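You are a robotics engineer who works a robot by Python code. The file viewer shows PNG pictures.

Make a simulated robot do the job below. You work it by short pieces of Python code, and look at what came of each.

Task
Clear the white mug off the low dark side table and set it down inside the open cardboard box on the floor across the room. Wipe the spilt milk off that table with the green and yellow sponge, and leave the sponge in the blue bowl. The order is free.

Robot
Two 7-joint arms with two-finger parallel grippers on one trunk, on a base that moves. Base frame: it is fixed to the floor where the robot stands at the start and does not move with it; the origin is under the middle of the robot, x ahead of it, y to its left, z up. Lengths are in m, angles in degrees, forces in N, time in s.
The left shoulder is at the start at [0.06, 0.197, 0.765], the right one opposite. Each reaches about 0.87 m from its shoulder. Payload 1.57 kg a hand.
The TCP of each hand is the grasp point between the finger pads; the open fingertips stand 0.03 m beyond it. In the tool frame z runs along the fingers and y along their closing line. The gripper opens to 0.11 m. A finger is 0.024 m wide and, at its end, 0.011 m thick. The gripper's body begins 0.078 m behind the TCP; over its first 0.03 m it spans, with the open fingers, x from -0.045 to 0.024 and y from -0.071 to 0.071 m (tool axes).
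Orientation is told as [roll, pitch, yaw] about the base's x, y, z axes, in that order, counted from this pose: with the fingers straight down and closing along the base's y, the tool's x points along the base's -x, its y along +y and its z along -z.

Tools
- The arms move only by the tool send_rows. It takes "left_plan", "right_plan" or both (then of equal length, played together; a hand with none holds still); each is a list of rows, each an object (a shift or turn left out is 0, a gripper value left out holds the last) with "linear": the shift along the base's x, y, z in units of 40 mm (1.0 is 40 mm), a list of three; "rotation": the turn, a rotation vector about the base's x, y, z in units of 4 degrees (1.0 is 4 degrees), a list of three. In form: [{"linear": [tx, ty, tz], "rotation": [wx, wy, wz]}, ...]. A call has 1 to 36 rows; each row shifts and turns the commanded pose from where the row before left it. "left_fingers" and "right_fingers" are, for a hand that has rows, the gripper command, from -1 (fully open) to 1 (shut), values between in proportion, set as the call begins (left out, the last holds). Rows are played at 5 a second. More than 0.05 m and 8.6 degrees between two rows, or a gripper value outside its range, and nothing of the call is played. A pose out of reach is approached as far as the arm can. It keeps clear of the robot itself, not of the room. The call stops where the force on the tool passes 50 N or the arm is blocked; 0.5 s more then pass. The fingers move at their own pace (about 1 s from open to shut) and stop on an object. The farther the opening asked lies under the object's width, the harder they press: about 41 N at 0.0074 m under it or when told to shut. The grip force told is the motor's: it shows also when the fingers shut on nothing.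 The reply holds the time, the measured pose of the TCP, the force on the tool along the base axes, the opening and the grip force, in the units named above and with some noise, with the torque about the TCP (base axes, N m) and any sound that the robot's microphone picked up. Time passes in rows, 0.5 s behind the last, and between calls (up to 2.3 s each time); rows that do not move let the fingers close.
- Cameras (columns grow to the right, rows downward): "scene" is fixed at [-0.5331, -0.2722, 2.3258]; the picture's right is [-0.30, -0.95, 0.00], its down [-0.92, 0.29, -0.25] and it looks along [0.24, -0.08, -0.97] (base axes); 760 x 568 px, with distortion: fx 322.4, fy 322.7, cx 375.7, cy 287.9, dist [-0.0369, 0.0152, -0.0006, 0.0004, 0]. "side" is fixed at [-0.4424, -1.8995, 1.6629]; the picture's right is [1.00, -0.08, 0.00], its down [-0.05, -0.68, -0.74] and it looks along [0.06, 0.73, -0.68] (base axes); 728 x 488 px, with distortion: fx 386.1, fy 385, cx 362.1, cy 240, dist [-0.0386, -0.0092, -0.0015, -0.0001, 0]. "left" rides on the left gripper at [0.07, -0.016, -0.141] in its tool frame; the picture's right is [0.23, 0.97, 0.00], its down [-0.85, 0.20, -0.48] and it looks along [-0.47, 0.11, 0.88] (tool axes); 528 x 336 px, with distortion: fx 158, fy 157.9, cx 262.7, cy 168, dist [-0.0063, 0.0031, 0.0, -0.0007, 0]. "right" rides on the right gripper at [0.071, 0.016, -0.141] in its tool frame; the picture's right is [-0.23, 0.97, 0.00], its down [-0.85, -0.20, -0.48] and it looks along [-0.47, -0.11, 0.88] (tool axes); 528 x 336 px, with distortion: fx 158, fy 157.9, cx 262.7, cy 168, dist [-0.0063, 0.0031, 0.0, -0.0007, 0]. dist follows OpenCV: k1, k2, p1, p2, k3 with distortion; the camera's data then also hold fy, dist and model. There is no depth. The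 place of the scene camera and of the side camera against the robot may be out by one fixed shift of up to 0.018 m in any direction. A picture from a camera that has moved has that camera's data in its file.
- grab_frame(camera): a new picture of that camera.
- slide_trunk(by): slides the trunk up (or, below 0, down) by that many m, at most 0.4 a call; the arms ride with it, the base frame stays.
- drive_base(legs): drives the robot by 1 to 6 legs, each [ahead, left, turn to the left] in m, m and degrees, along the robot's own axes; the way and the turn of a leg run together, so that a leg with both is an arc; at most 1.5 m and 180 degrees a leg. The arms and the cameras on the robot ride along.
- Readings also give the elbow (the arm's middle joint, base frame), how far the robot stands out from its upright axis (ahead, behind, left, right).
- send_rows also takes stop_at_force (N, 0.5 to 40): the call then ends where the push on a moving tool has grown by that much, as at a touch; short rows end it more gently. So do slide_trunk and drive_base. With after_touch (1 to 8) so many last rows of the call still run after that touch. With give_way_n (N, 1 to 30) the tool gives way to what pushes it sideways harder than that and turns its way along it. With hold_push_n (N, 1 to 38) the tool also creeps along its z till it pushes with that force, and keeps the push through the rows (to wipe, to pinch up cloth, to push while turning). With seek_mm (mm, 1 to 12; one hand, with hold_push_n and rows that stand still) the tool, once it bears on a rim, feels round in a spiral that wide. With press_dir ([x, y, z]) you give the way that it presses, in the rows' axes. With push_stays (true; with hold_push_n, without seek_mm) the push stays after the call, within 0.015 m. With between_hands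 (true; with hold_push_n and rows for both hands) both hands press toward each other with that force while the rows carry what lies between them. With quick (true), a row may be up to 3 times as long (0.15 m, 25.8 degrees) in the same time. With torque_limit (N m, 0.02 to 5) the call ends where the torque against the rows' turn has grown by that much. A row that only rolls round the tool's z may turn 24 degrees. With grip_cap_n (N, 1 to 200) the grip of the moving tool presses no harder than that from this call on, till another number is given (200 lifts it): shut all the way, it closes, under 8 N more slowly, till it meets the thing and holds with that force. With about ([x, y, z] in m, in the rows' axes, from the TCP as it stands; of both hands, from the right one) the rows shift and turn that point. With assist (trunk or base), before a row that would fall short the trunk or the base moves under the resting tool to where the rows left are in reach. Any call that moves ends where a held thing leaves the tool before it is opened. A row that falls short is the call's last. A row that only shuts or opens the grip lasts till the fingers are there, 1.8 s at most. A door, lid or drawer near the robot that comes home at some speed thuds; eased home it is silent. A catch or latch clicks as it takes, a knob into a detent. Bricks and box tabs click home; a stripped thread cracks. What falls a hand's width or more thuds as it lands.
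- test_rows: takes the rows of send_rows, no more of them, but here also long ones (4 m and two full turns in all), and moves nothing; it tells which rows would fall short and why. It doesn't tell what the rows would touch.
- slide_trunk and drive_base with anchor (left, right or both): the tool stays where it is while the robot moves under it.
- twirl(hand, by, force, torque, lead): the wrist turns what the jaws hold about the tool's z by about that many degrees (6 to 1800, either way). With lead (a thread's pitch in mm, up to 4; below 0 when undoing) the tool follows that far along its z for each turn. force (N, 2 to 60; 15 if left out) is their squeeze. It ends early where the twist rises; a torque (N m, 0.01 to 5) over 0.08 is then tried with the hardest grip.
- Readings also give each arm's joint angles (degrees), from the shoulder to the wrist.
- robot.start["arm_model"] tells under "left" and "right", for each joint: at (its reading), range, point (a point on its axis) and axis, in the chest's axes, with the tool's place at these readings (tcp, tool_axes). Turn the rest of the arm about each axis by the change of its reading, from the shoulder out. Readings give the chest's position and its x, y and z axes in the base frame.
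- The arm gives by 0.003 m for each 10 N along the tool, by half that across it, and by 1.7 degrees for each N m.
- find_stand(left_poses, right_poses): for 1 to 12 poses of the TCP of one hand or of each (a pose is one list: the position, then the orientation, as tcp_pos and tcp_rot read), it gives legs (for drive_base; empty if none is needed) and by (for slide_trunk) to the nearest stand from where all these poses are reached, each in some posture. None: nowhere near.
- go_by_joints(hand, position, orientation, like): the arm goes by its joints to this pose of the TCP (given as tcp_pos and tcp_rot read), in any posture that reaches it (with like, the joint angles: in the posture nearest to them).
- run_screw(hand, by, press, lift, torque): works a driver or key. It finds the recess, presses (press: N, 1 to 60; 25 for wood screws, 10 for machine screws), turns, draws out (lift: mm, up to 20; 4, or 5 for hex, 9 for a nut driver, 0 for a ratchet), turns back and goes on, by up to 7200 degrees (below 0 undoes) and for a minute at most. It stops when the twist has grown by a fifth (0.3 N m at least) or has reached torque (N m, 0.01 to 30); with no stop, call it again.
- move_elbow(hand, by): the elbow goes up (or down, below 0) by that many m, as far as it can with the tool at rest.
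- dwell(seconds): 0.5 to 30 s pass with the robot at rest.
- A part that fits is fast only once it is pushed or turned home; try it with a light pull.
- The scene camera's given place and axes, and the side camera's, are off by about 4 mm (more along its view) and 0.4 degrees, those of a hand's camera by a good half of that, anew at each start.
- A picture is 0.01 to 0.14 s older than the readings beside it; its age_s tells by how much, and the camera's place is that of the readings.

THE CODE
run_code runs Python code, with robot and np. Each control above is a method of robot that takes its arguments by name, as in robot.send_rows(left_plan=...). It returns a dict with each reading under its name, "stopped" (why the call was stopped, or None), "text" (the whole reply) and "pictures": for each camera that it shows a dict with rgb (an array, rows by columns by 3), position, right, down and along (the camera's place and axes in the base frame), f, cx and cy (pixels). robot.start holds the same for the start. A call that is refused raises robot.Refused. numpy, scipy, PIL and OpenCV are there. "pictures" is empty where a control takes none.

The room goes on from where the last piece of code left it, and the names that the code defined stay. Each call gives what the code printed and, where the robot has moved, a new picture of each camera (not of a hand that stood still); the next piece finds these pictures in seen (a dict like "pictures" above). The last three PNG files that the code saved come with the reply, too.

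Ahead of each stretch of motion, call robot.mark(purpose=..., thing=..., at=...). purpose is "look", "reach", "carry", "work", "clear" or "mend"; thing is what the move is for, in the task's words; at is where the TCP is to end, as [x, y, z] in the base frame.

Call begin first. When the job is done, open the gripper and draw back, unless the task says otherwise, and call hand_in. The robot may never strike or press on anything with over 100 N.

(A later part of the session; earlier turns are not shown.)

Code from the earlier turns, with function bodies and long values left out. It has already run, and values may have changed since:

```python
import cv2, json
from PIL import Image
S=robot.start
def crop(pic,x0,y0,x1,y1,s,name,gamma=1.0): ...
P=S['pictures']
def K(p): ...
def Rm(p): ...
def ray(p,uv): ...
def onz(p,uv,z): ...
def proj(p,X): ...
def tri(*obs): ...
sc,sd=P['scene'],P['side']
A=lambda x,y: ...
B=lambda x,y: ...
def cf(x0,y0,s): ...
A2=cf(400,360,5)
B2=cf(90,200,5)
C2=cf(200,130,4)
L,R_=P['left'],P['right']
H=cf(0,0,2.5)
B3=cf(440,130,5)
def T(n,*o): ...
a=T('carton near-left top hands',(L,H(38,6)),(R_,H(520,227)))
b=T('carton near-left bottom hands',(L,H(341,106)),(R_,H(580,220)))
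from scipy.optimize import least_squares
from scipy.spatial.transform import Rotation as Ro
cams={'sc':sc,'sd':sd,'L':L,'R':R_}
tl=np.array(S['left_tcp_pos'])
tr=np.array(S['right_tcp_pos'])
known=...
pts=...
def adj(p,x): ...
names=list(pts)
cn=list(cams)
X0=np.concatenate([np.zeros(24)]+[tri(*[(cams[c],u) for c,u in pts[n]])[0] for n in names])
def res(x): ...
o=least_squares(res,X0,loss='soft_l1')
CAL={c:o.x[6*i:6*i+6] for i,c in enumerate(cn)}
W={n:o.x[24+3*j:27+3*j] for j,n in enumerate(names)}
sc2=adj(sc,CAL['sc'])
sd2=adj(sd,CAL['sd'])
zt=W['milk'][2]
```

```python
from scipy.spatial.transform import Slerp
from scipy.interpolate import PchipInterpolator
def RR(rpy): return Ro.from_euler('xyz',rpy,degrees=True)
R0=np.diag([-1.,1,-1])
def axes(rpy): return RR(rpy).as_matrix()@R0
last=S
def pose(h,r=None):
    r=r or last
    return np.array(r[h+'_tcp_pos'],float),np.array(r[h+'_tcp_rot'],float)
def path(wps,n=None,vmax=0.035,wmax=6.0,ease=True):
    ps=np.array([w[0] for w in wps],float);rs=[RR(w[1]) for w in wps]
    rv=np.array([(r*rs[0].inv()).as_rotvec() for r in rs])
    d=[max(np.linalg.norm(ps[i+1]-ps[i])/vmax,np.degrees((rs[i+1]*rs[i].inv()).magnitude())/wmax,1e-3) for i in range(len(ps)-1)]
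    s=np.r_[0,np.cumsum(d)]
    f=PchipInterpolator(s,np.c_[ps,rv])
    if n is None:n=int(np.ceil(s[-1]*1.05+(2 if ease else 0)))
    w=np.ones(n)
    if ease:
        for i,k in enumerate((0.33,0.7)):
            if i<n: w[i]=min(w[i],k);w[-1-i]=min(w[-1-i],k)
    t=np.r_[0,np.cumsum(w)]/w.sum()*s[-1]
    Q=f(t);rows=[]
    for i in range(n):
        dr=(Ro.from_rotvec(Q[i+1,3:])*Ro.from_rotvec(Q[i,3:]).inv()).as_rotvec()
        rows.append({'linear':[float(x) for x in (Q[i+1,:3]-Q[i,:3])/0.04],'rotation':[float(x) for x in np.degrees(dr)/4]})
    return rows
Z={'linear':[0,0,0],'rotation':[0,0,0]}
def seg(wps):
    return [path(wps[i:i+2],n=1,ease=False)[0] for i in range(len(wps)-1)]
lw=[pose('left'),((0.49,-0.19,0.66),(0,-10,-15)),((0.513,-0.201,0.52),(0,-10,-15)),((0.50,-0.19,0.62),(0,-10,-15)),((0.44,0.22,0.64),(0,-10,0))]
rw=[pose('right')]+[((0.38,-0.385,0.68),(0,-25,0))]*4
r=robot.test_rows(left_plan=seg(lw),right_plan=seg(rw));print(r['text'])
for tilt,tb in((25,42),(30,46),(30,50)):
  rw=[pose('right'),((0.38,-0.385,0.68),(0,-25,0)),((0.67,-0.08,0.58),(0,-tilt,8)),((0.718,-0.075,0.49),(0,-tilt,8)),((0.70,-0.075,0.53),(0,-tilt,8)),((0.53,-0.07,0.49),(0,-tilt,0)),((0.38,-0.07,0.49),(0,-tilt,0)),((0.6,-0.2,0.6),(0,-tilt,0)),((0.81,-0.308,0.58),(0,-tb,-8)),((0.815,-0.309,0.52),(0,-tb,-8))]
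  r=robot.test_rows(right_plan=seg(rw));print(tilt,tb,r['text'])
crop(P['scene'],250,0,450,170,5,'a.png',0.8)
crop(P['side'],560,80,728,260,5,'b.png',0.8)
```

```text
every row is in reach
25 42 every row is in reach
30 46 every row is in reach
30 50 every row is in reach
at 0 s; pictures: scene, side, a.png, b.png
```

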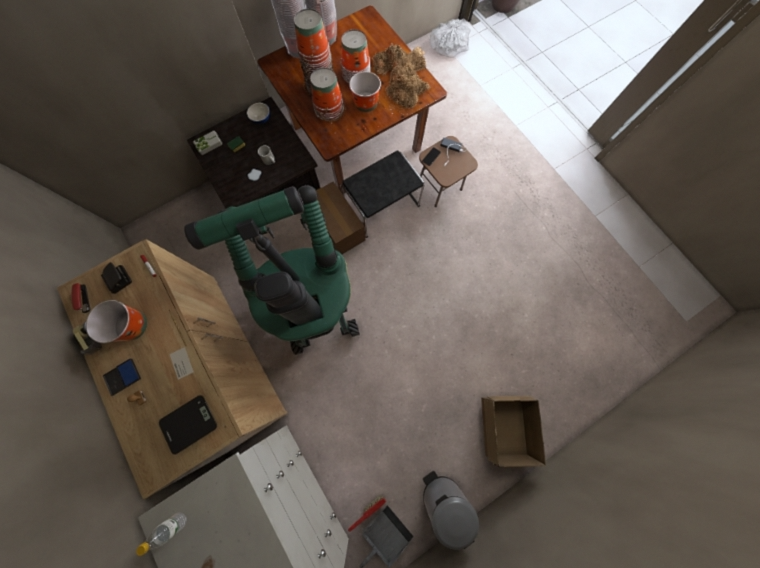

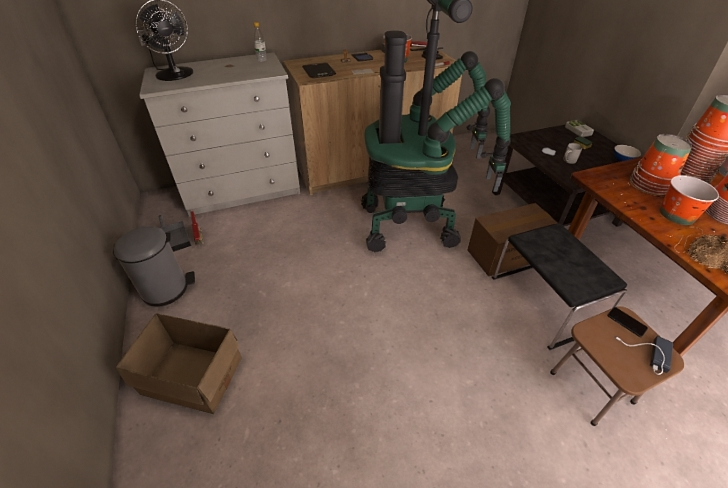

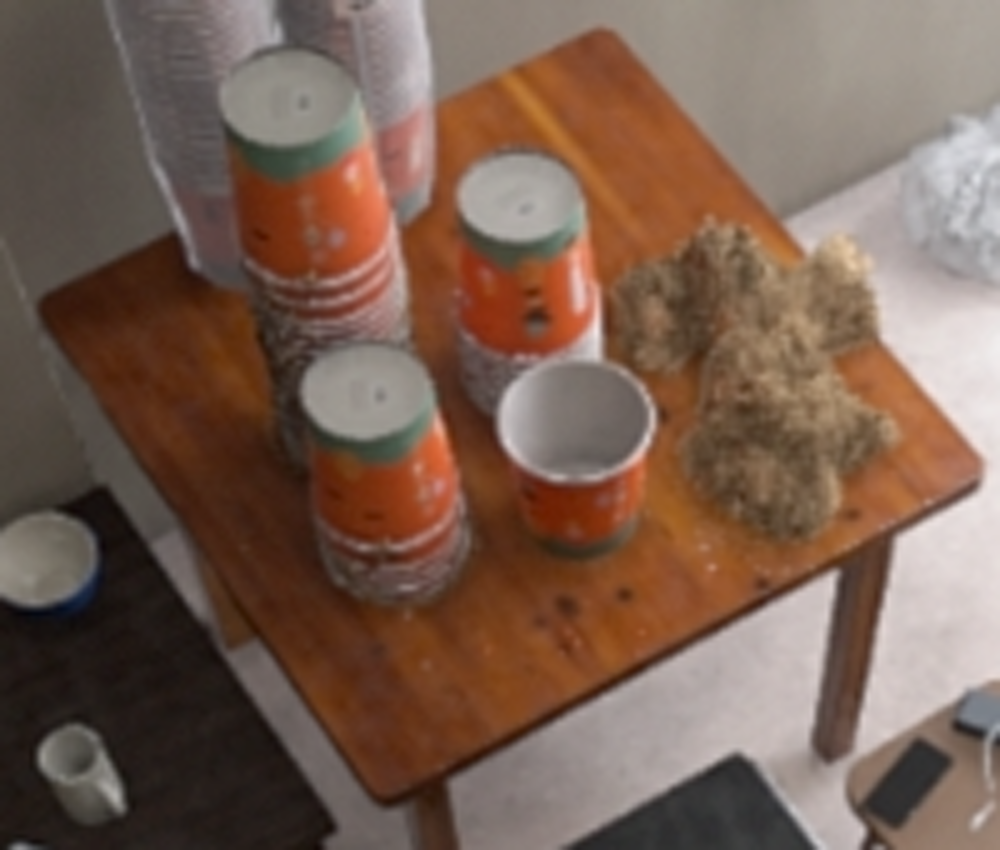

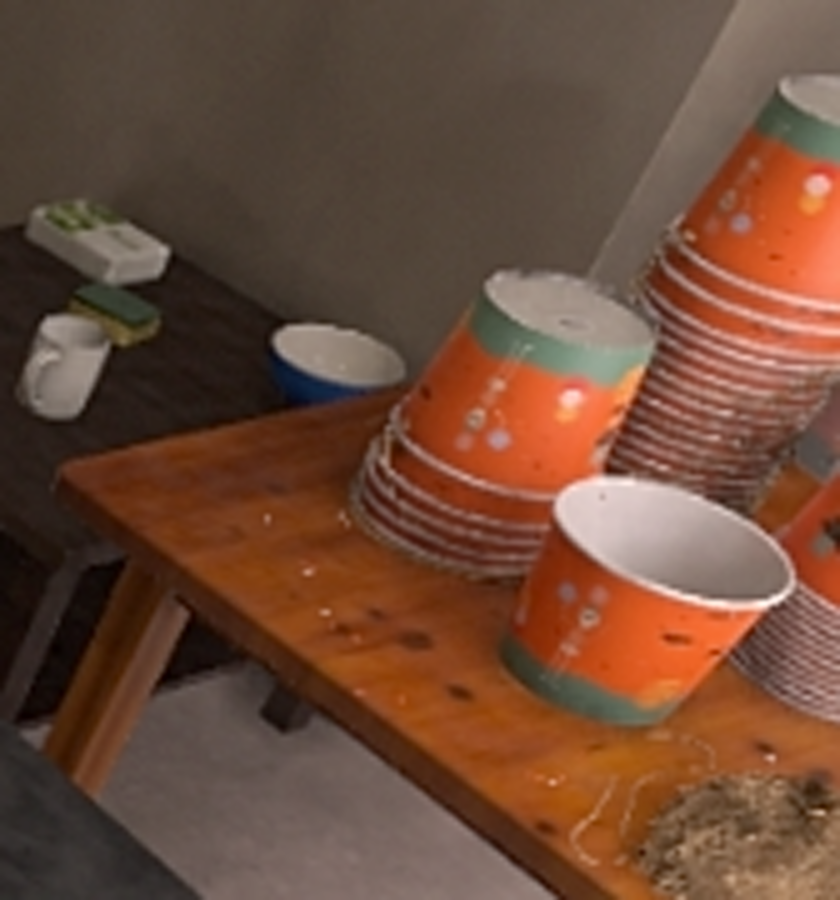

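```python
th=np.radians(15);U=np.array([np.cos(th),np.sin(th),0]);V=np.array([-np.sin(th),np.cos(th),0])
uv=lambda X:np.array([X@U,X@V,X[2]])
D=cf(250,0,5)
print('bucket',[uv(onz(sc2,D(*a),0.60)) for a in [(320,565),(350,595),(400,605),(275,440)]],'orange edge',[uv(onz(sc2,D(*a),0.60)) for a in [(375,795),(40,310)]])
for z in (0.6,0.66):print('trunk',[onz(sc2,C2(*a),z) for a in [(400,473),(330,492),(600,640),(370,838)]])
print('bellows', [onz(sd2,B3(90,240),z) for z in (0.4,0.45,0.5)])
for tilt,tb in((15,30),(18,34),(20,38),(22,40)):
  rw=[pose('right'),((0.38,-0.385,0.68),(0,-25,0)),((0.67,-0.08,0.58),(0,-tilt,8)),((0.718,-0.075,0.49),(0,-tilt,8)),((0.6,-0.2,0.6),(0,-tilt,0)),((0.81,-0.308,0.58),(0,-tb,-8)),((0.815,-0.309,0.52),(0,-tb,-8))]
  r=robot.test_rows(right_plan=seg(rw));print(tilt,tb,r['text'])
```

```text
bucket [array([ 0.9586, -0.6392,  0.6   ]), array([ 0.8976, -0.6486,  0.6   ]), array([ 0.8499, -0.6944,  0.6   ]), array([ 1.1638, -0.6875,  0.6   ])] orange edge [array([ 0.6256, -0.5277,  0.6   ]), array([ 1.5282, -0.5262,  0.6   ])]
trunk [array([ 0.2221, -0.0602,  0.6   ]), array([0.2244, 0.0415, 0.6   ]), array([-0.0965, -0.262 ,  0.6   ]), array([-0.2632,  0.1045,  0.6   ])]
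trunk [array([ 0.1956, -0.0675,  0.66  ]), array([0.1979, 0.0306, 0.66  ]), array([-0.1118, -0.2623,  0.66  ]), array([-0.2727,  0.0914,  0.66  ])]
bellows [array([ 0.2587, -0.0571,  0.4   ]), array([ 0.2308, -0.1306,  0.45  ]), array([ 0.2028, -0.2041,  0.5   ])]
15 30 right hand would fall short: row 5, 6 (row 5: the arm is stretched; short by 0.014 m and 1.0 degrees; no clear posture reaches the last pose from here; it does with the base 0.1 m ahead and 0.0 to the left; it does with the tool turned by [-4.0, -30.0, 0.0] degrees about the base axes; with assist the robot looks for a place from which the rows are in reach)
18 34 every row is in reach
20 38 every row is in reach
22 40 every row is in reach
at 0 s; pictures: scene, side
```

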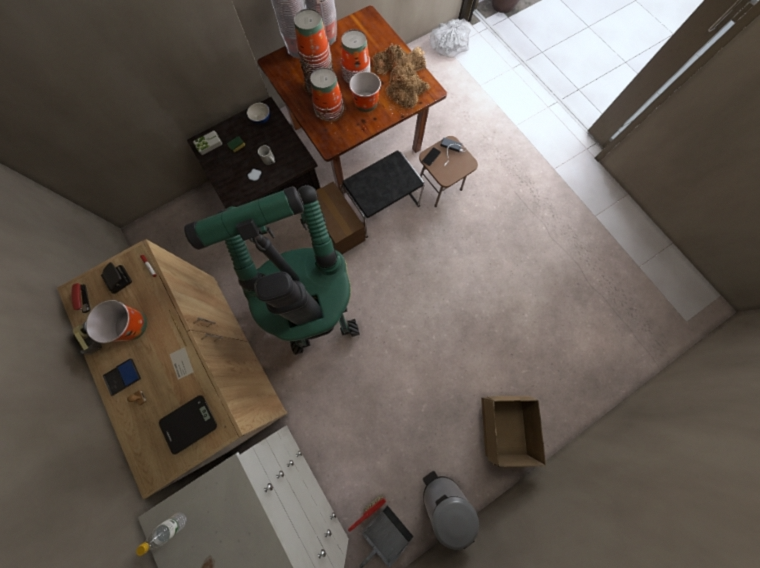

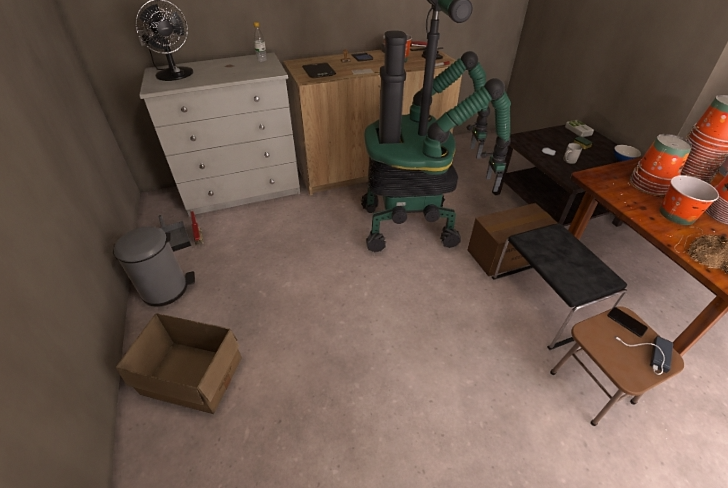

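```python
robot.mark(purpose='reach',thing='white mug',at=[0.954,0.006,0.525])
lp=path([pose('left'),((0.49,-0.18,0.66),(0,-10,-15))],n=14)
rp=path([pose('right'),((0.38,-0.385,0.68),(0,-25,0))],n=12)+[Z,Z]
last=robot.send_rows(left_plan=lp,right_plan=rp,left_fingers=-1,right_fingers=-1)
print(last['text'])
P1=last['pictures']
if last['stopped'] is None and last['left_tcp_pos'][2]>0.64 and last['right_tcp_pos'][2]>0.66:
    last=robot.drive_base(legs=[[0.085,0.01,14.8],[0.32,-0.033,0]])
    print(last['text'])
```

```text
time: 4.1
left_tcp_pos: [0.4906, -0.18, 0.6625]
left_tcp_rot: [0.2, -10.1, -15.1]
left_ft_force: [0.0, 0.0, 0.9]
left_torque: [-0.01, -0.02, -0.03]
left_gripper_width: 0.1101
left_grasp_force: 0.0
left_joint angles: [-26.1, 44.0, 30.4, 69.5, -29.1, 64.5, 43.7]
left_elbow: [0.2672, 0.0734, 0.9678]
right_tcp_pos: [0.3787, -0.3855, 0.6801]
right_tcp_rot: [0.0, -24.9, 0.1]
right_ft_force: [-0.2, -0.2, 0.3]
right_torque: [0.02, 0.02, -0.02]
right_gripper_width: 0.1099
right_grasp_force: 0.1
right_joint angles: [72.4, -2.1, 31.0, 132.2, 31.7, 34.4, -65.5]
right_elbow: [0.0837, -0.2049, 1.0752]
left joints allow a turn about the tool's z of: [230.0, 0.0]
right joints allow a turn about the tool's z of: [240.0, -100.0]
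trunk travel left (down, up): [-0.26, 0.73]
robot x, y, heading: [0.002, -0.0003, 0.2]
stands out: [0.523, 0.33, 0.3, 0.456]
chest position: [0.0017, -0.0017, 0.7653]
chest axes: [[1.0, 0.0, -0.0016], [0.0, 1.0, 0.0015], [0.0016, -0.0015, 1.0]]
time: 8.1
left_tcp_pos: [0.9214, 0.02, 0.6624]
left_tcp_rot: [0.2, -10.2, -0.4]
left_ft_force: [-0.4, -0.2, 0.4]
left_torque: [-0.04, 0.01, 0.02]
left_gripper_width: 0.1101
left_grasp_force: 0.1
left_joint angles: [-20.6, 46.6, 41.0, 69.7, -37.7, 67.0, 48.1]
left_elbow: [0.6505, 0.2269, 0.9588]
right_tcp_pos: [0.8652, -0.2058, 0.6796]
right_tcp_rot: [0.0, -24.9, 14.8]
right_ft_force: [0.7, -0.1, -0.7]
right_torque: [0.01, 0.01, -0.03]
right_gripper_width: 0.1099
right_grasp_force: 0.0
right_joint angles: [72.4, -2.1, 31.0, 132.2, 31.8, 34.4, -65.6]
right_elbow: [0.5338, -0.1113, 1.0796]
trunk travel left (down, up): [-0.261, 0.729]
robot x, y, heading: [0.4009, 0.0738, 14.8]
stands out: [0.523, 0.331, 0.305, 0.456]
chest position: [0.4032, 0.0687, 0.7645]
chest axes: [[0.9673, 0.2536, -0.0022], [-0.2536, 0.9673, 0.0016], [0.0026, -0.001, 1.0]]
at 8 s; pictures: scene, right, left, side
```

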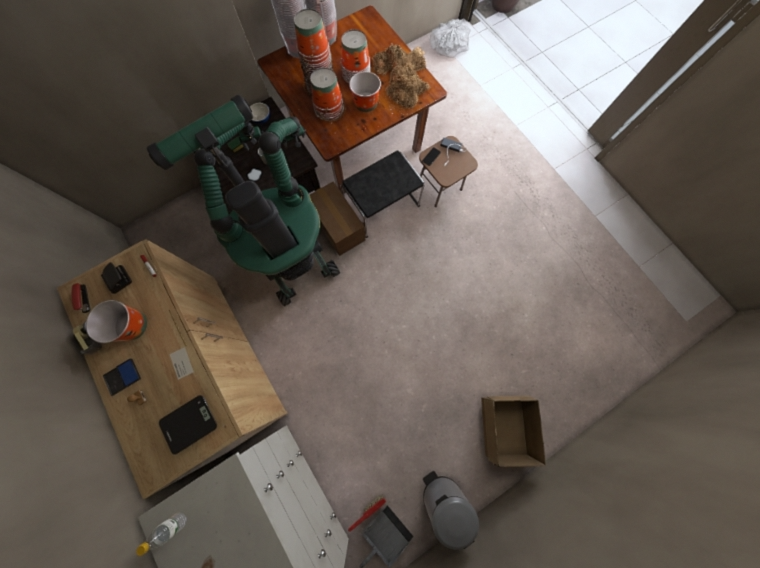

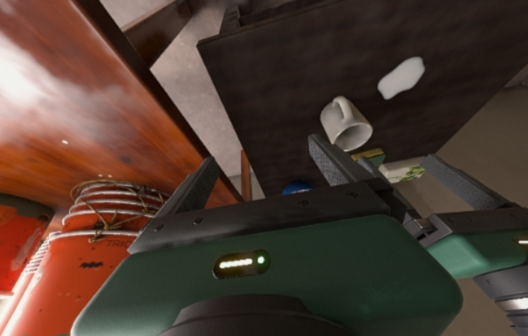

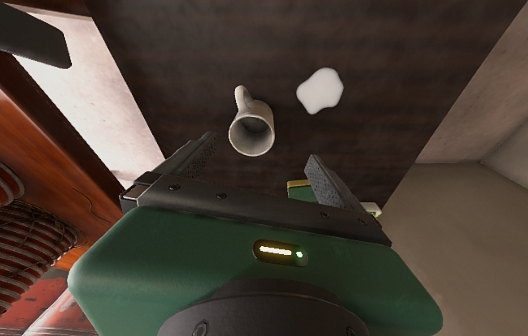

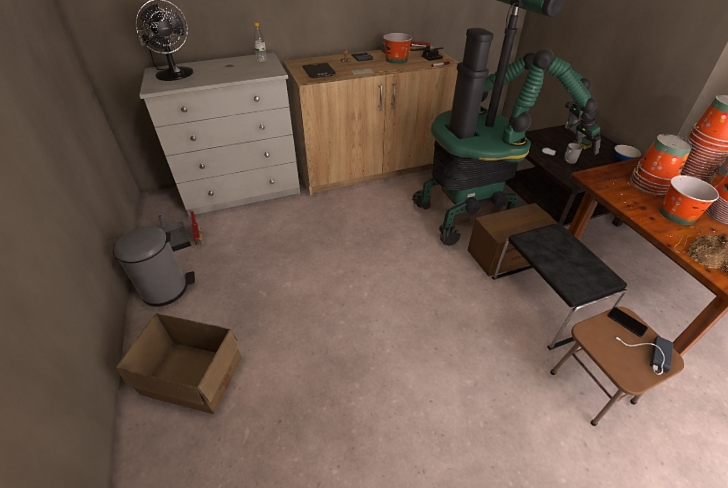

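```python
P2=dict(seen)
L2=adj(P2['left'],np.zeros(6));R2=adj(P2['right'],np.zeros(6))
def circ(c,r,n=60): 
    a=np.linspace(0,2*np.pi,n);return np.array(c)+np.c_[r*np.cos(a),r*np.sin(a),0*a]
def over(pic,x0,y0,x1,y1,s,name,curves=(),gamma=0.8):
    im=(255*(pic['rgb'][y0:y1,x0:x1]/255.)**gamma).astype(np.uint8)
    im=cv2.resize(im,None,fx=s,fy=s,interpolation=cv2.INTER_CUBIC)
    for c in curves:
        q=((proj(pic,c)+.5-[x0,y0])*s).round().astype(np.int32)
        cv2.polylines(im,[q],False,(255,0,0),1)
    Image.fromarray(im).save(name)
cv=[circ(W['mugtop'],0.041),circ([*W['mugtop'][:2],0.452],0.041)]
over(L2,210,55,390,225,6,'a.png',cv)
over(R2,270,45,440,205,6,'b.png',cv)
```

```text
at 8 s; pictures: a.png, b.png
```

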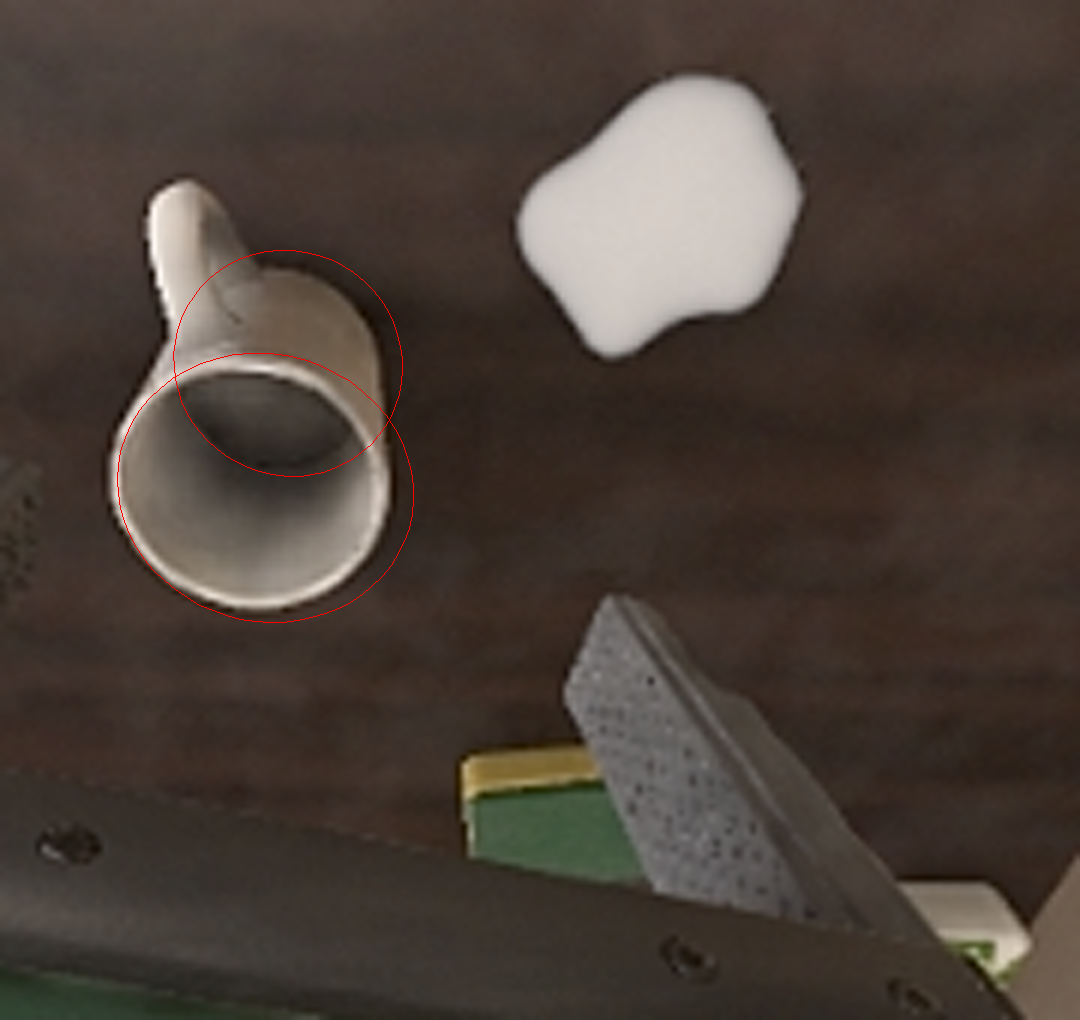

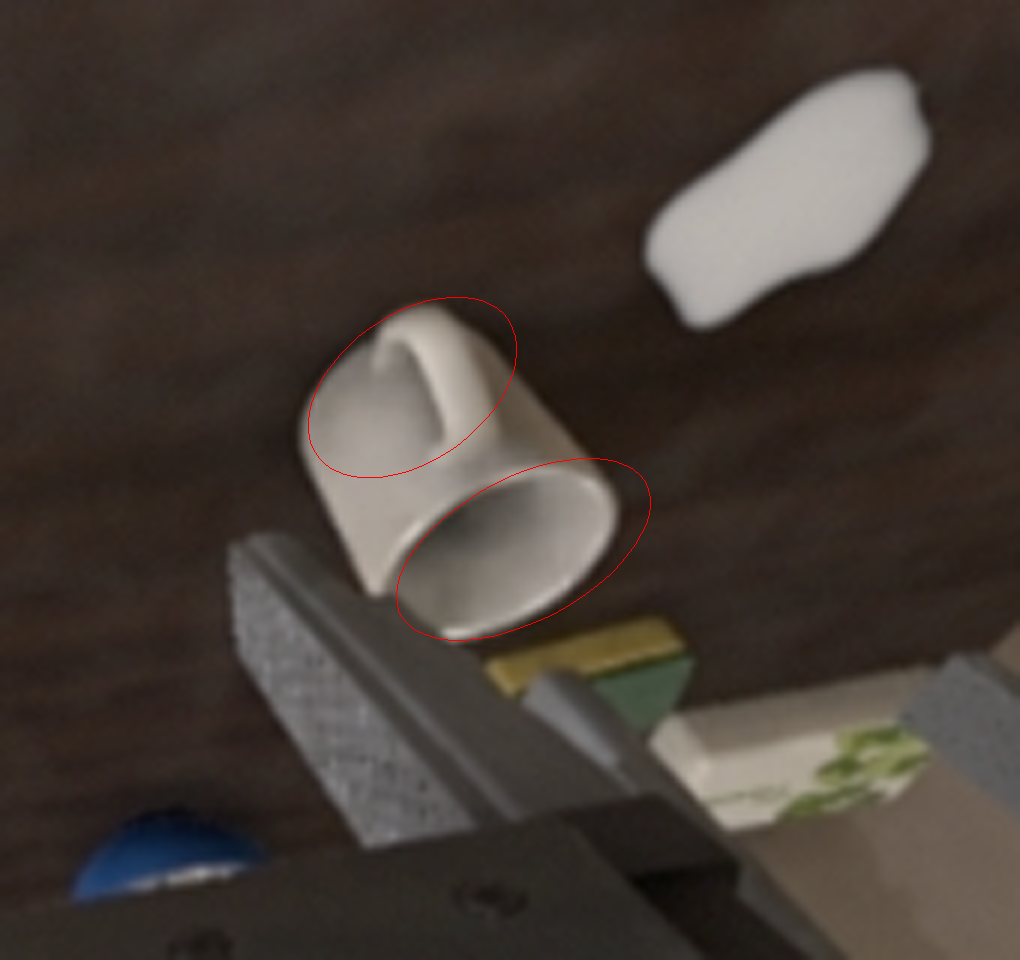

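```python
E=cf(210,55,6);F=cf(270,45,6)
rl=[E(*a) for a in [(110,478),(140,402),(245,360),(345,400),(391,490),(352,572),(255,609),(150,565)]]
rr=[F(*a) for a in [(390,570),(440,512),(510,473),(570,465),(617,510),(590,565),(530,612),(460,640)]]
def f(x):
    return [np.linalg.norm(onz(p,u,x[2])[:2]-x[:2])-x[3] for p,us in((L2,rl),(R2,rr)) for u in us]
o=least_squares(f,[0.954,0,0.55,0.04]);print(o.x,np.abs(o.fun).max());mug=o.x
T('milk tip',(L2,E(611,357)),(R2,F(700,328)))
T('milk corner',(L2,E(803,200)),(R2,F(930,150)))
T('sponge NR top',(L2,E(468,799)),(R2,F(508,700)))
T('sponge NR bot',(L2,E(464,758)),(R2,F(487,664)))
def outline(p,seed,z,thr=120):
    g=p['rgb'].mean(2);m=(g>thr).astype(np.uint8)
    n,lab=cv2.connectedComponents(m);mm=(lab==lab[int(seed[1]),int(seed[0])]).astype(np.uint8)
    c=cv2.findContours(mm,cv2.RETR_EXTERNAL,cv2.CHAIN_APPROX_NONE)[0][0][:,0]
    return np.array([onz(p,u,z) for u in c.astype(float)])
for z in(0.45,0.455):
  for p,s in((L2,E(660,210)),(R2,F(790,200))):
    O=outline(p,s,z,100);q=np.array([uv(x) for x in O]);print(z,O.mean(0),q.min(0),q.max(0))
milkO=outline(L2,E(660,210),0.452,100)
print('handle',onz(L2,E(180,182),0.51))
print('sponge',onz(L2,E(468,799),0.484),onz(L2,E(600,780),0.484),onz(R2,F(693,657),0.484),onz(R2,F(508,700),0.484))
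```

```text
[0.9561 0.0016 0.5484 0.0387] 0.003764900576680552
milk tip [0.9243 0.1157 0.4525] [0.0015, 0.0015]
milk corner [0.8619 0.1551 0.4521] [0.0006, 0.0006]
sponge NR top [1.1167 0.1235 0.484 ] [0.0014, 0.0014]
sponge NR bot [1.1163 0.1235 0.4579] [0.0018, 0.0018]
0.45 [0.8782 0.1159 0.45  ] [ 0.8394 -0.1624  0.45  ] [ 0.9203 -0.0744  0.45  ]
0.45 [0.8798 0.118  0.45  ] [ 0.8416 -0.161   0.45  ] [ 0.9236 -0.0722  0.45  ]
0.455 [0.8774 0.1142 0.455 ] [ 0.8388 -0.1631  0.455 ] [ 0.9185 -0.0764  0.455 ]
0.455 [0.8777 0.1128 0.455 ] [ 0.8389 -0.1647  0.455 ] [ 0.9196 -0.0772  0.455 ]
handle [ 0.8891 -0.0319  0.51  ]
sponge [1.1148 0.1236 0.484 ] [1.089  0.1756 0.484 ] [1.0894 0.2118 0.484 ] [1.1188 0.124  0.484 ]
at 8 s; pictures: none, as the robot has not moved
```

```python
def show(r,keys=('tcp_pos','tcp_rot','ft_force','torque','gripper_width','grasp_force','elbow'),hands=('left','right')):
    print('t',r['time'],'stopped',r['stopped'])
    for h in hands:print(h,{k:r.get(h+'_'+k) for k in keys})
g=[0.9555,0.002,0.521]
robot.mark(purpose='reach',thing='white mug',at=g)
lp=path([pose('left'),((0.949,0.003,0.595),(0,-10,0)),(g,(0,-10,0))],vmax=0.025)
last=robot.send_rows(left_plan=lp);show(last,hands=('left',))
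P3=last['pictures']
if last['stopped'] is None and np.linalg.norm(last['left_ft_force'])<4 and np.linalg.norm(pose('left')[0]-g)<0.005:
    last=robot.send_rows(left_plan=[Z],left_fingers=1,grip_cap_n=30);print(last['text'])
```

```text
t 10.9 stopped None
left {'tcp_pos': [0.9549, 0.0007, 0.5213], 'tcp_rot': [0.0, -10.0, -0.1], 'ft_force': [-0.1, 0.1, -0.3], 'torque': [0.02, 0.04, -0.04], 'gripper_width': 0.1101, 'grasp_force': 0.1, 'elbow': [0.6896, 0.1945, 0.8733]}
time: 14.6
left_tcp_pos: [0.9544, 0.0015, 0.521]
left_tcp_rot: [0.3, -9.7, -0.1]
left_ft_force: [-0.1, 0.1, 0.5]
left_mean force: [0.1, -0.05, 0.08]
left_torque: [0.01, 0.0, 0.0]
left_gripper_width: 0.0
left_grasp_force: 7.7
left_joint angles: [-27.5, 64.6, 33.3, 59.9, -41.8, 57.2, 48.7]
left_elbow: [0.6915, 0.1947, 0.8733]
right_tcp_pos: [0.8648, -0.2061, 0.6797]
right_tcp_rot: [0.0, -24.9, 14.8]
right_ft_force: [-0.9, -0.8, -0.3]
right_mean force: [-0.09, 0.03, -0.08]
right_torque: [0.0, 0.01, 0.01]
right_gripper_width: 0.1099
right_grasp_force: 0.0
right_joint angles: [72.4, -2.1, 31.0, 132.2, 31.8, 34.4, -65.6]
right_elbow: [0.5338, -0.1113, 1.0796]
left joints allow a turn about the tool's z of: [230.0, -10.0]
trunk travel left (down, up): [-0.261, 0.729]
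robot x, y, heading: [0.4005, 0.0737, 14.8]
stands out: [0.552, 0.331, 0.305, 0.456]
chest position: [0.4027, 0.0684, 0.7646]
chest axes: [[0.9673, 0.2536, -0.0019], [-0.2535, 0.9673, 0.0019], [0.0023, -0.0013, 1.0]]
at 15 s; pictures: scene, left, side
```

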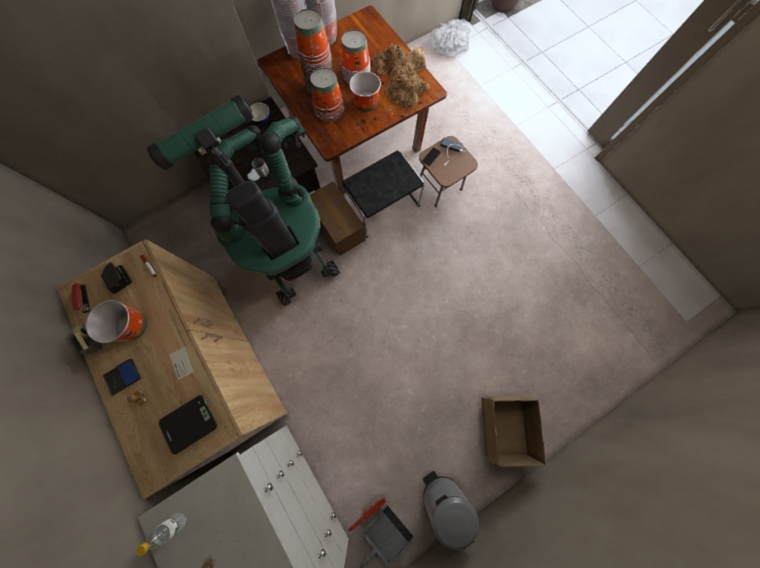

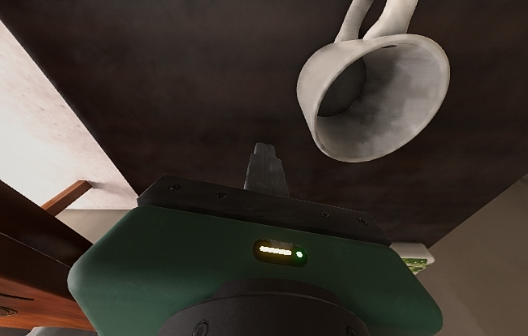

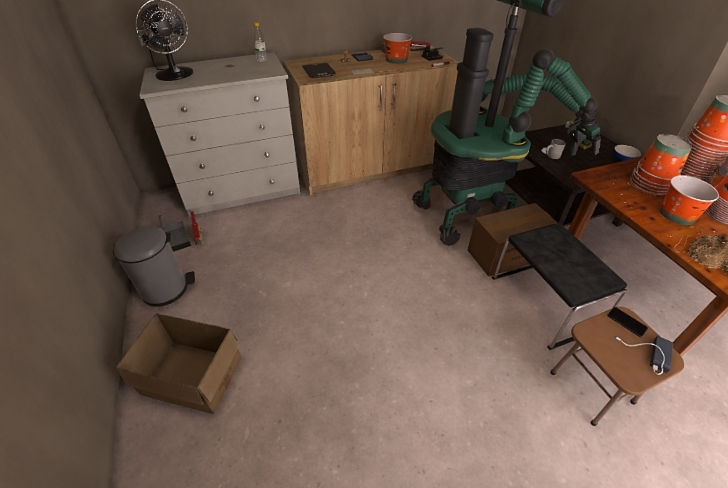

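```python
P4=dict(seen)
print(P3.keys())
L3=P3['left'];L4=P4['left']
cv=[circ(mug[:3],mug[3]),circ([*mug[:2],0.452],mug[3])]
def fing(pos,rot,w):
    Ax=axes(rot);out=[]
    for s in(1,-1):
        out.append(np.array([pos+Ax@np.array([x,s*w/2,z]) for x,z in[(-.012,-.05),(-.012,.03),(.012,.03),(.012,-.05)]]))
    return out
over(L3,130,0,460,260,4,'a.png',cv+fing(np.array([0.9549,0.0007,0.5213]),[0,-10,-0.1],0.11))
over(L4,160,0,490,260,4,'b.png',fing(*pose('left'),0))
crop(P4['side'],500,100,640,200,8,'c.png',0.6)
```

```text
dict_keys([])
Traceback (most recent call last):
  File "code12", line 4, in <module>
    L3=P3['left'];L4=P4['left']
       ~~^^^^^^^^
KeyError: 'left'
at 15 s; pictures: none, as the robot has not moved
```

```python
L4=P4['left']
def fing(pos,rot,w):
    Ax=axes(rot);out=[]
    for s in(1,-1):
        out.append(np.array([pos+Ax@np.array([x,s*w/2,z]) for x,z in[(-.012,-.05),(-.012,.03),(.012,.03),(.012,-.05)]]))
    return out
over(L2,130,60,400,260,5,'a.png',fing(np.array([0.9214,0.02,0.6624]),[0.2,-10.2,-0.4],0.11))
over(L4,160,0,490,260,4,'b.png',fing(*pose('left'),0))
crop(P4['side'],500,100,640,200,8,'c.png',0.6)
print({k:v for k,v in L4.items() if k!='rgb'})
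print({k:v for k,v in L2.items() if k!='rgb'})
```

```text
{'position': array([ 0.8633, -0.0161,  0.6479]), 'right': array([-0.2237,  0.9741, -0.0341]), 'down': array([0.7621, 0.1966, 0.6169]), 'along': array([ 0.6076,  0.1121, -0.7863]), 'f': 158.0, 'cx': 262.7, 'cy': 168.0, 'fy': 157.9, 'dist': array([-0.0063,  0.0031,  0.    , -0.0007,  0.    ]), 'model': 'radial', 'age_s': 0.077}
{'position': array([0.828 , 0.0028, 0.7869]), 'right': array([-0.2167,  0.9755, -0.0376]), 'down': array([0.76  , 0.1927, 0.6207]), 'along': array([ 0.6127,  0.1059, -0.7831]), 'f': 158.0, 'cx': 262.7, 'cy': 168.0, 'fy': 157.9, 'dist': array([-0.0063,  0.0031,  0.    , -0.0007,  0.    ]), 'model': 'radial', 'age_s': 0.09}
at 15 s; pictures: a.png, b.png, c.png
```

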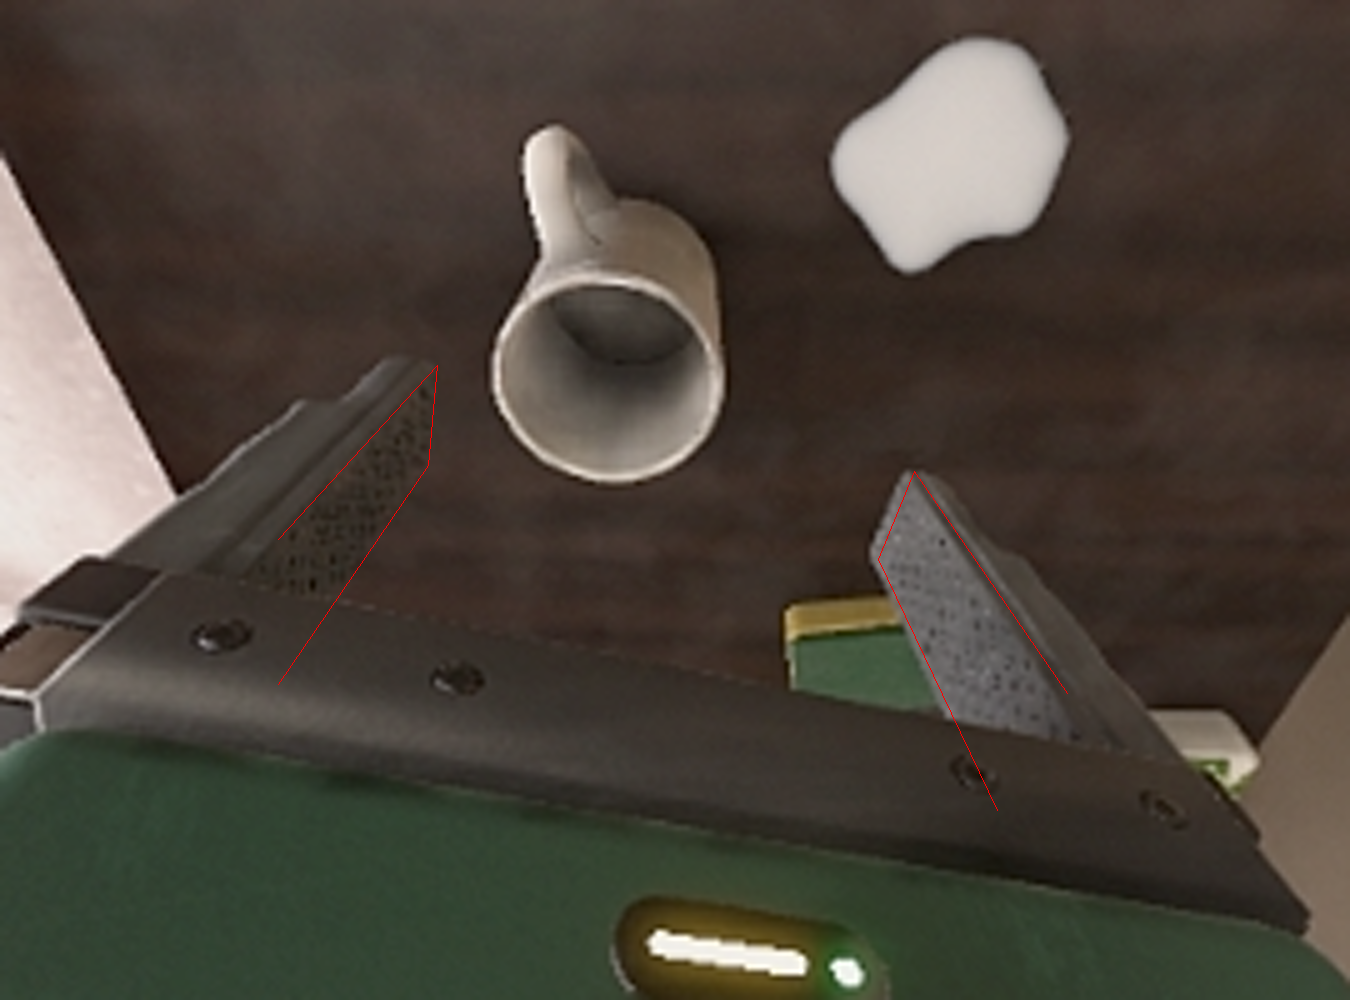

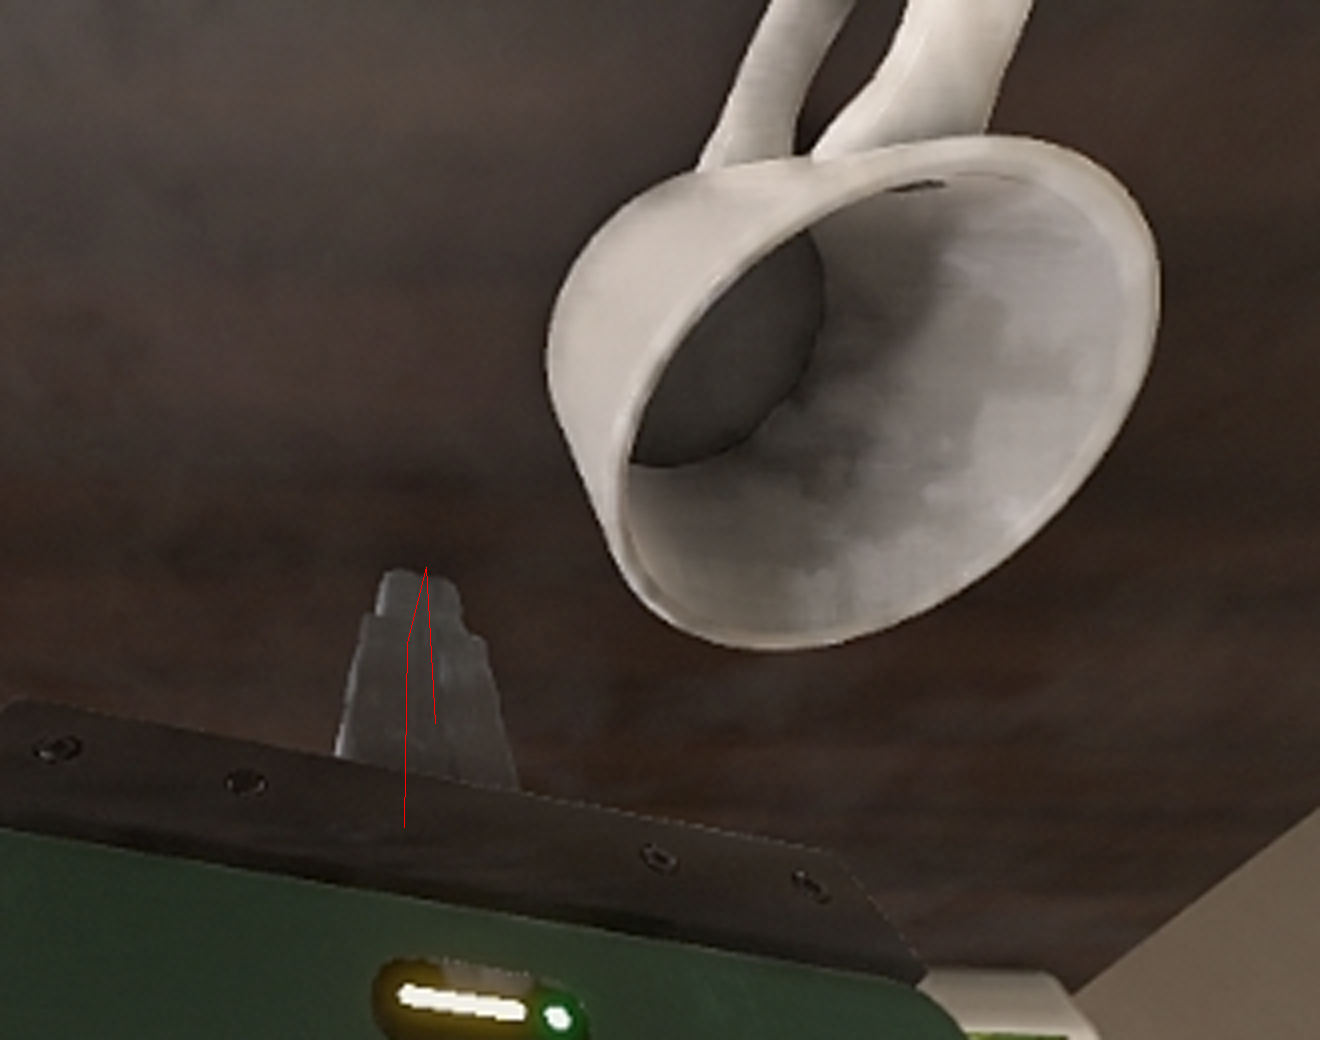

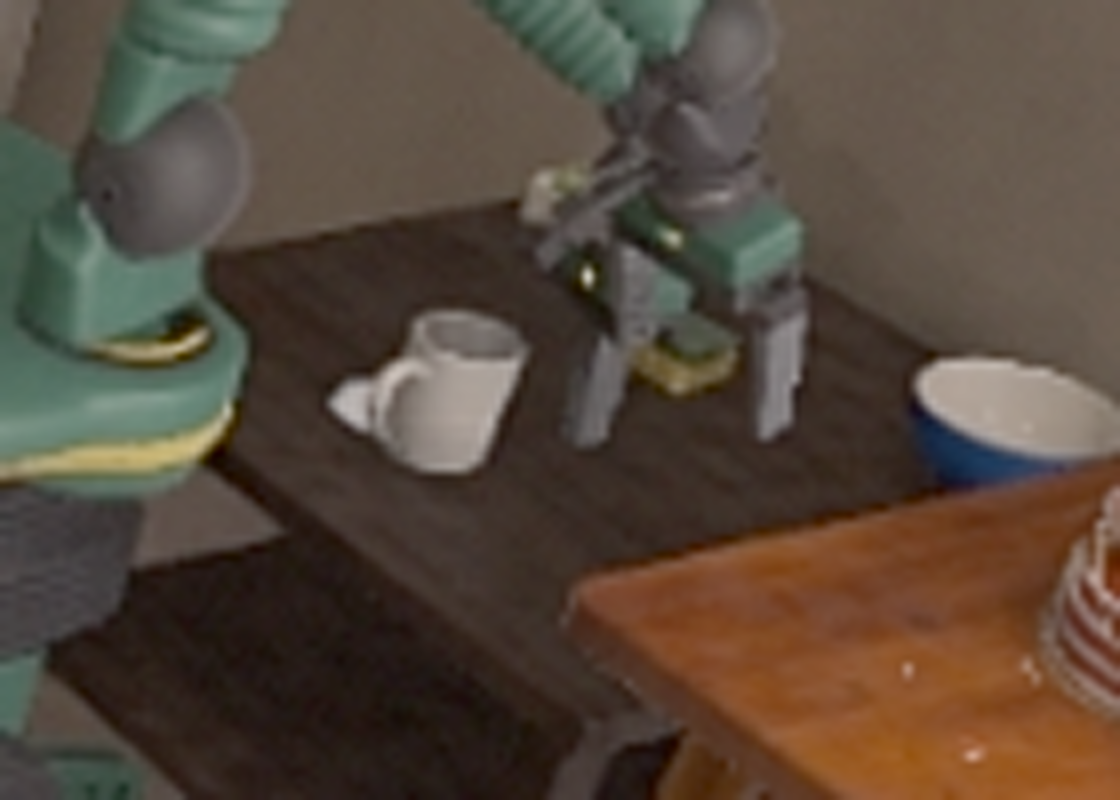

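```python
def grab(c):
    r=robot.grab_frame(camera=c);return r['pictures'][c]
R4=grab('right');L4b=grab('left')
G=cf(160,0,4)
rl=[G(*a) for a in [(1160,280),(1130,185),(1000,136),(1130,420),(1040,535),(920,615),(780,649),(670,622),(620,560)]]
for z in (0.544,0.548,0.552):
    o=least_squares(lambda x:[np.linalg.norm(onz(L4,u,z)[:2]-x[:2])-x[2] for u in rl],[0.87,0.03,0.04]);print(z,o.x,np.abs(o.fun).max())
    if z==0.548:m2=np.r_[o.x[:2],z,o.x[2]]
cv=[circ(m2[:3],m2[3]),circ([*m2[:2],0.452],m2[3])]
over(R4,270,10,480,205,5,'a.png',cv+[milkO])
over(L4b,160,0,490,260,4,'b.png',cv)
```

```text
0.544 [0.882  0.058  0.0391] 0.0004353284390787235
0.548 [0.8812 0.0551 0.0376] 0.00041856868089566734
0.552 [0.8805 0.0523 0.0361] 0.0004018097230504489
at 15 s; pictures: a.png, b.png
```

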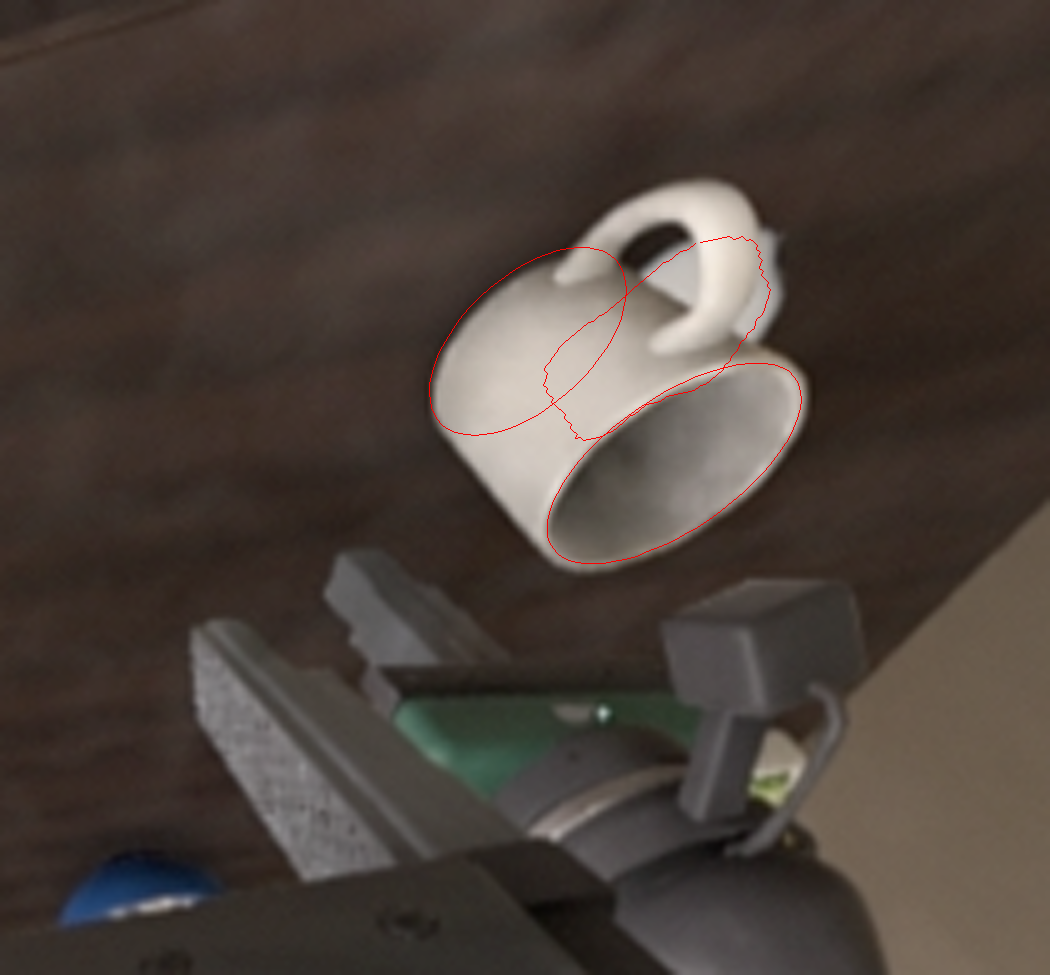

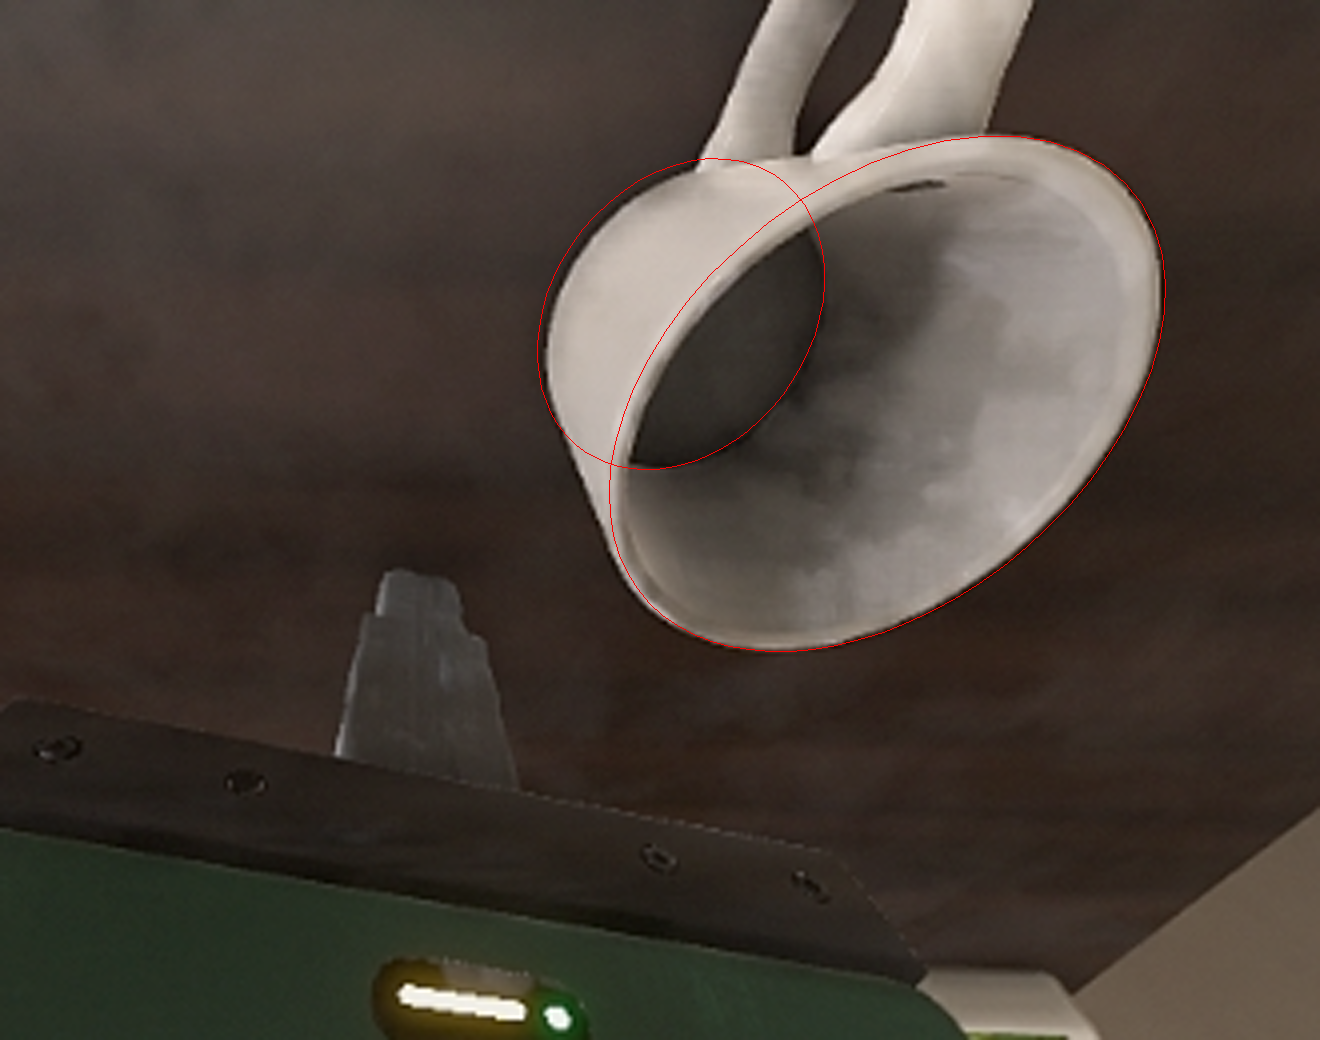

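```python
g=[0.8815,0.056,0.521]
robot.mark(purpose='mend',thing='white mug',at=g)
p0=pose('left')[0]
pts_=[p0,(0.956,0.004,0.521),(0.957,0.011,0.521),(0.957,0.021,0.521),(0.957,0.032,0.521),(0.956,0.042,0.521),(0.954,0.050,0.521),(0.949,0.055,0.521),(0.938,0.056,0.521),(0.921,0.056,0.521),(0.902,0.056,0.521),(0.888,0.056,0.521),g]
lp=[{'linear':[float(x) for x in (np.array(b)-np.array(a))/0.04]} for a,b in zip(pts_[:-1],pts_[1:])]
last=robot.send_rows(left_plan=lp,left_fingers=-1);show(last,hands=('left',))
L5=grab('left');R5=grab('right')
over(L5,110,0,440,260,3,'a.png',cv+fing(*pose('left'),0.076))
over(R5,270,10,528,205,4,'b.png',cv)
```

```text
t 17.4 stopped None
left {'tcp_pos': [0.8832, 0.0581, 0.5215], 'tcp_rot': [0.0, -10.1, -0.1], 'ft_force': [-0.4, -0.2, 0.2], 'torque': [0.03, -0.02, 0.01], 'gripper_width': 0.1094, 'grasp_force': 0.0, 'elbow': [0.6666, 0.2396, 0.9433]}
at 17 s; pictures: scene, left, side, a.png, b.png
```

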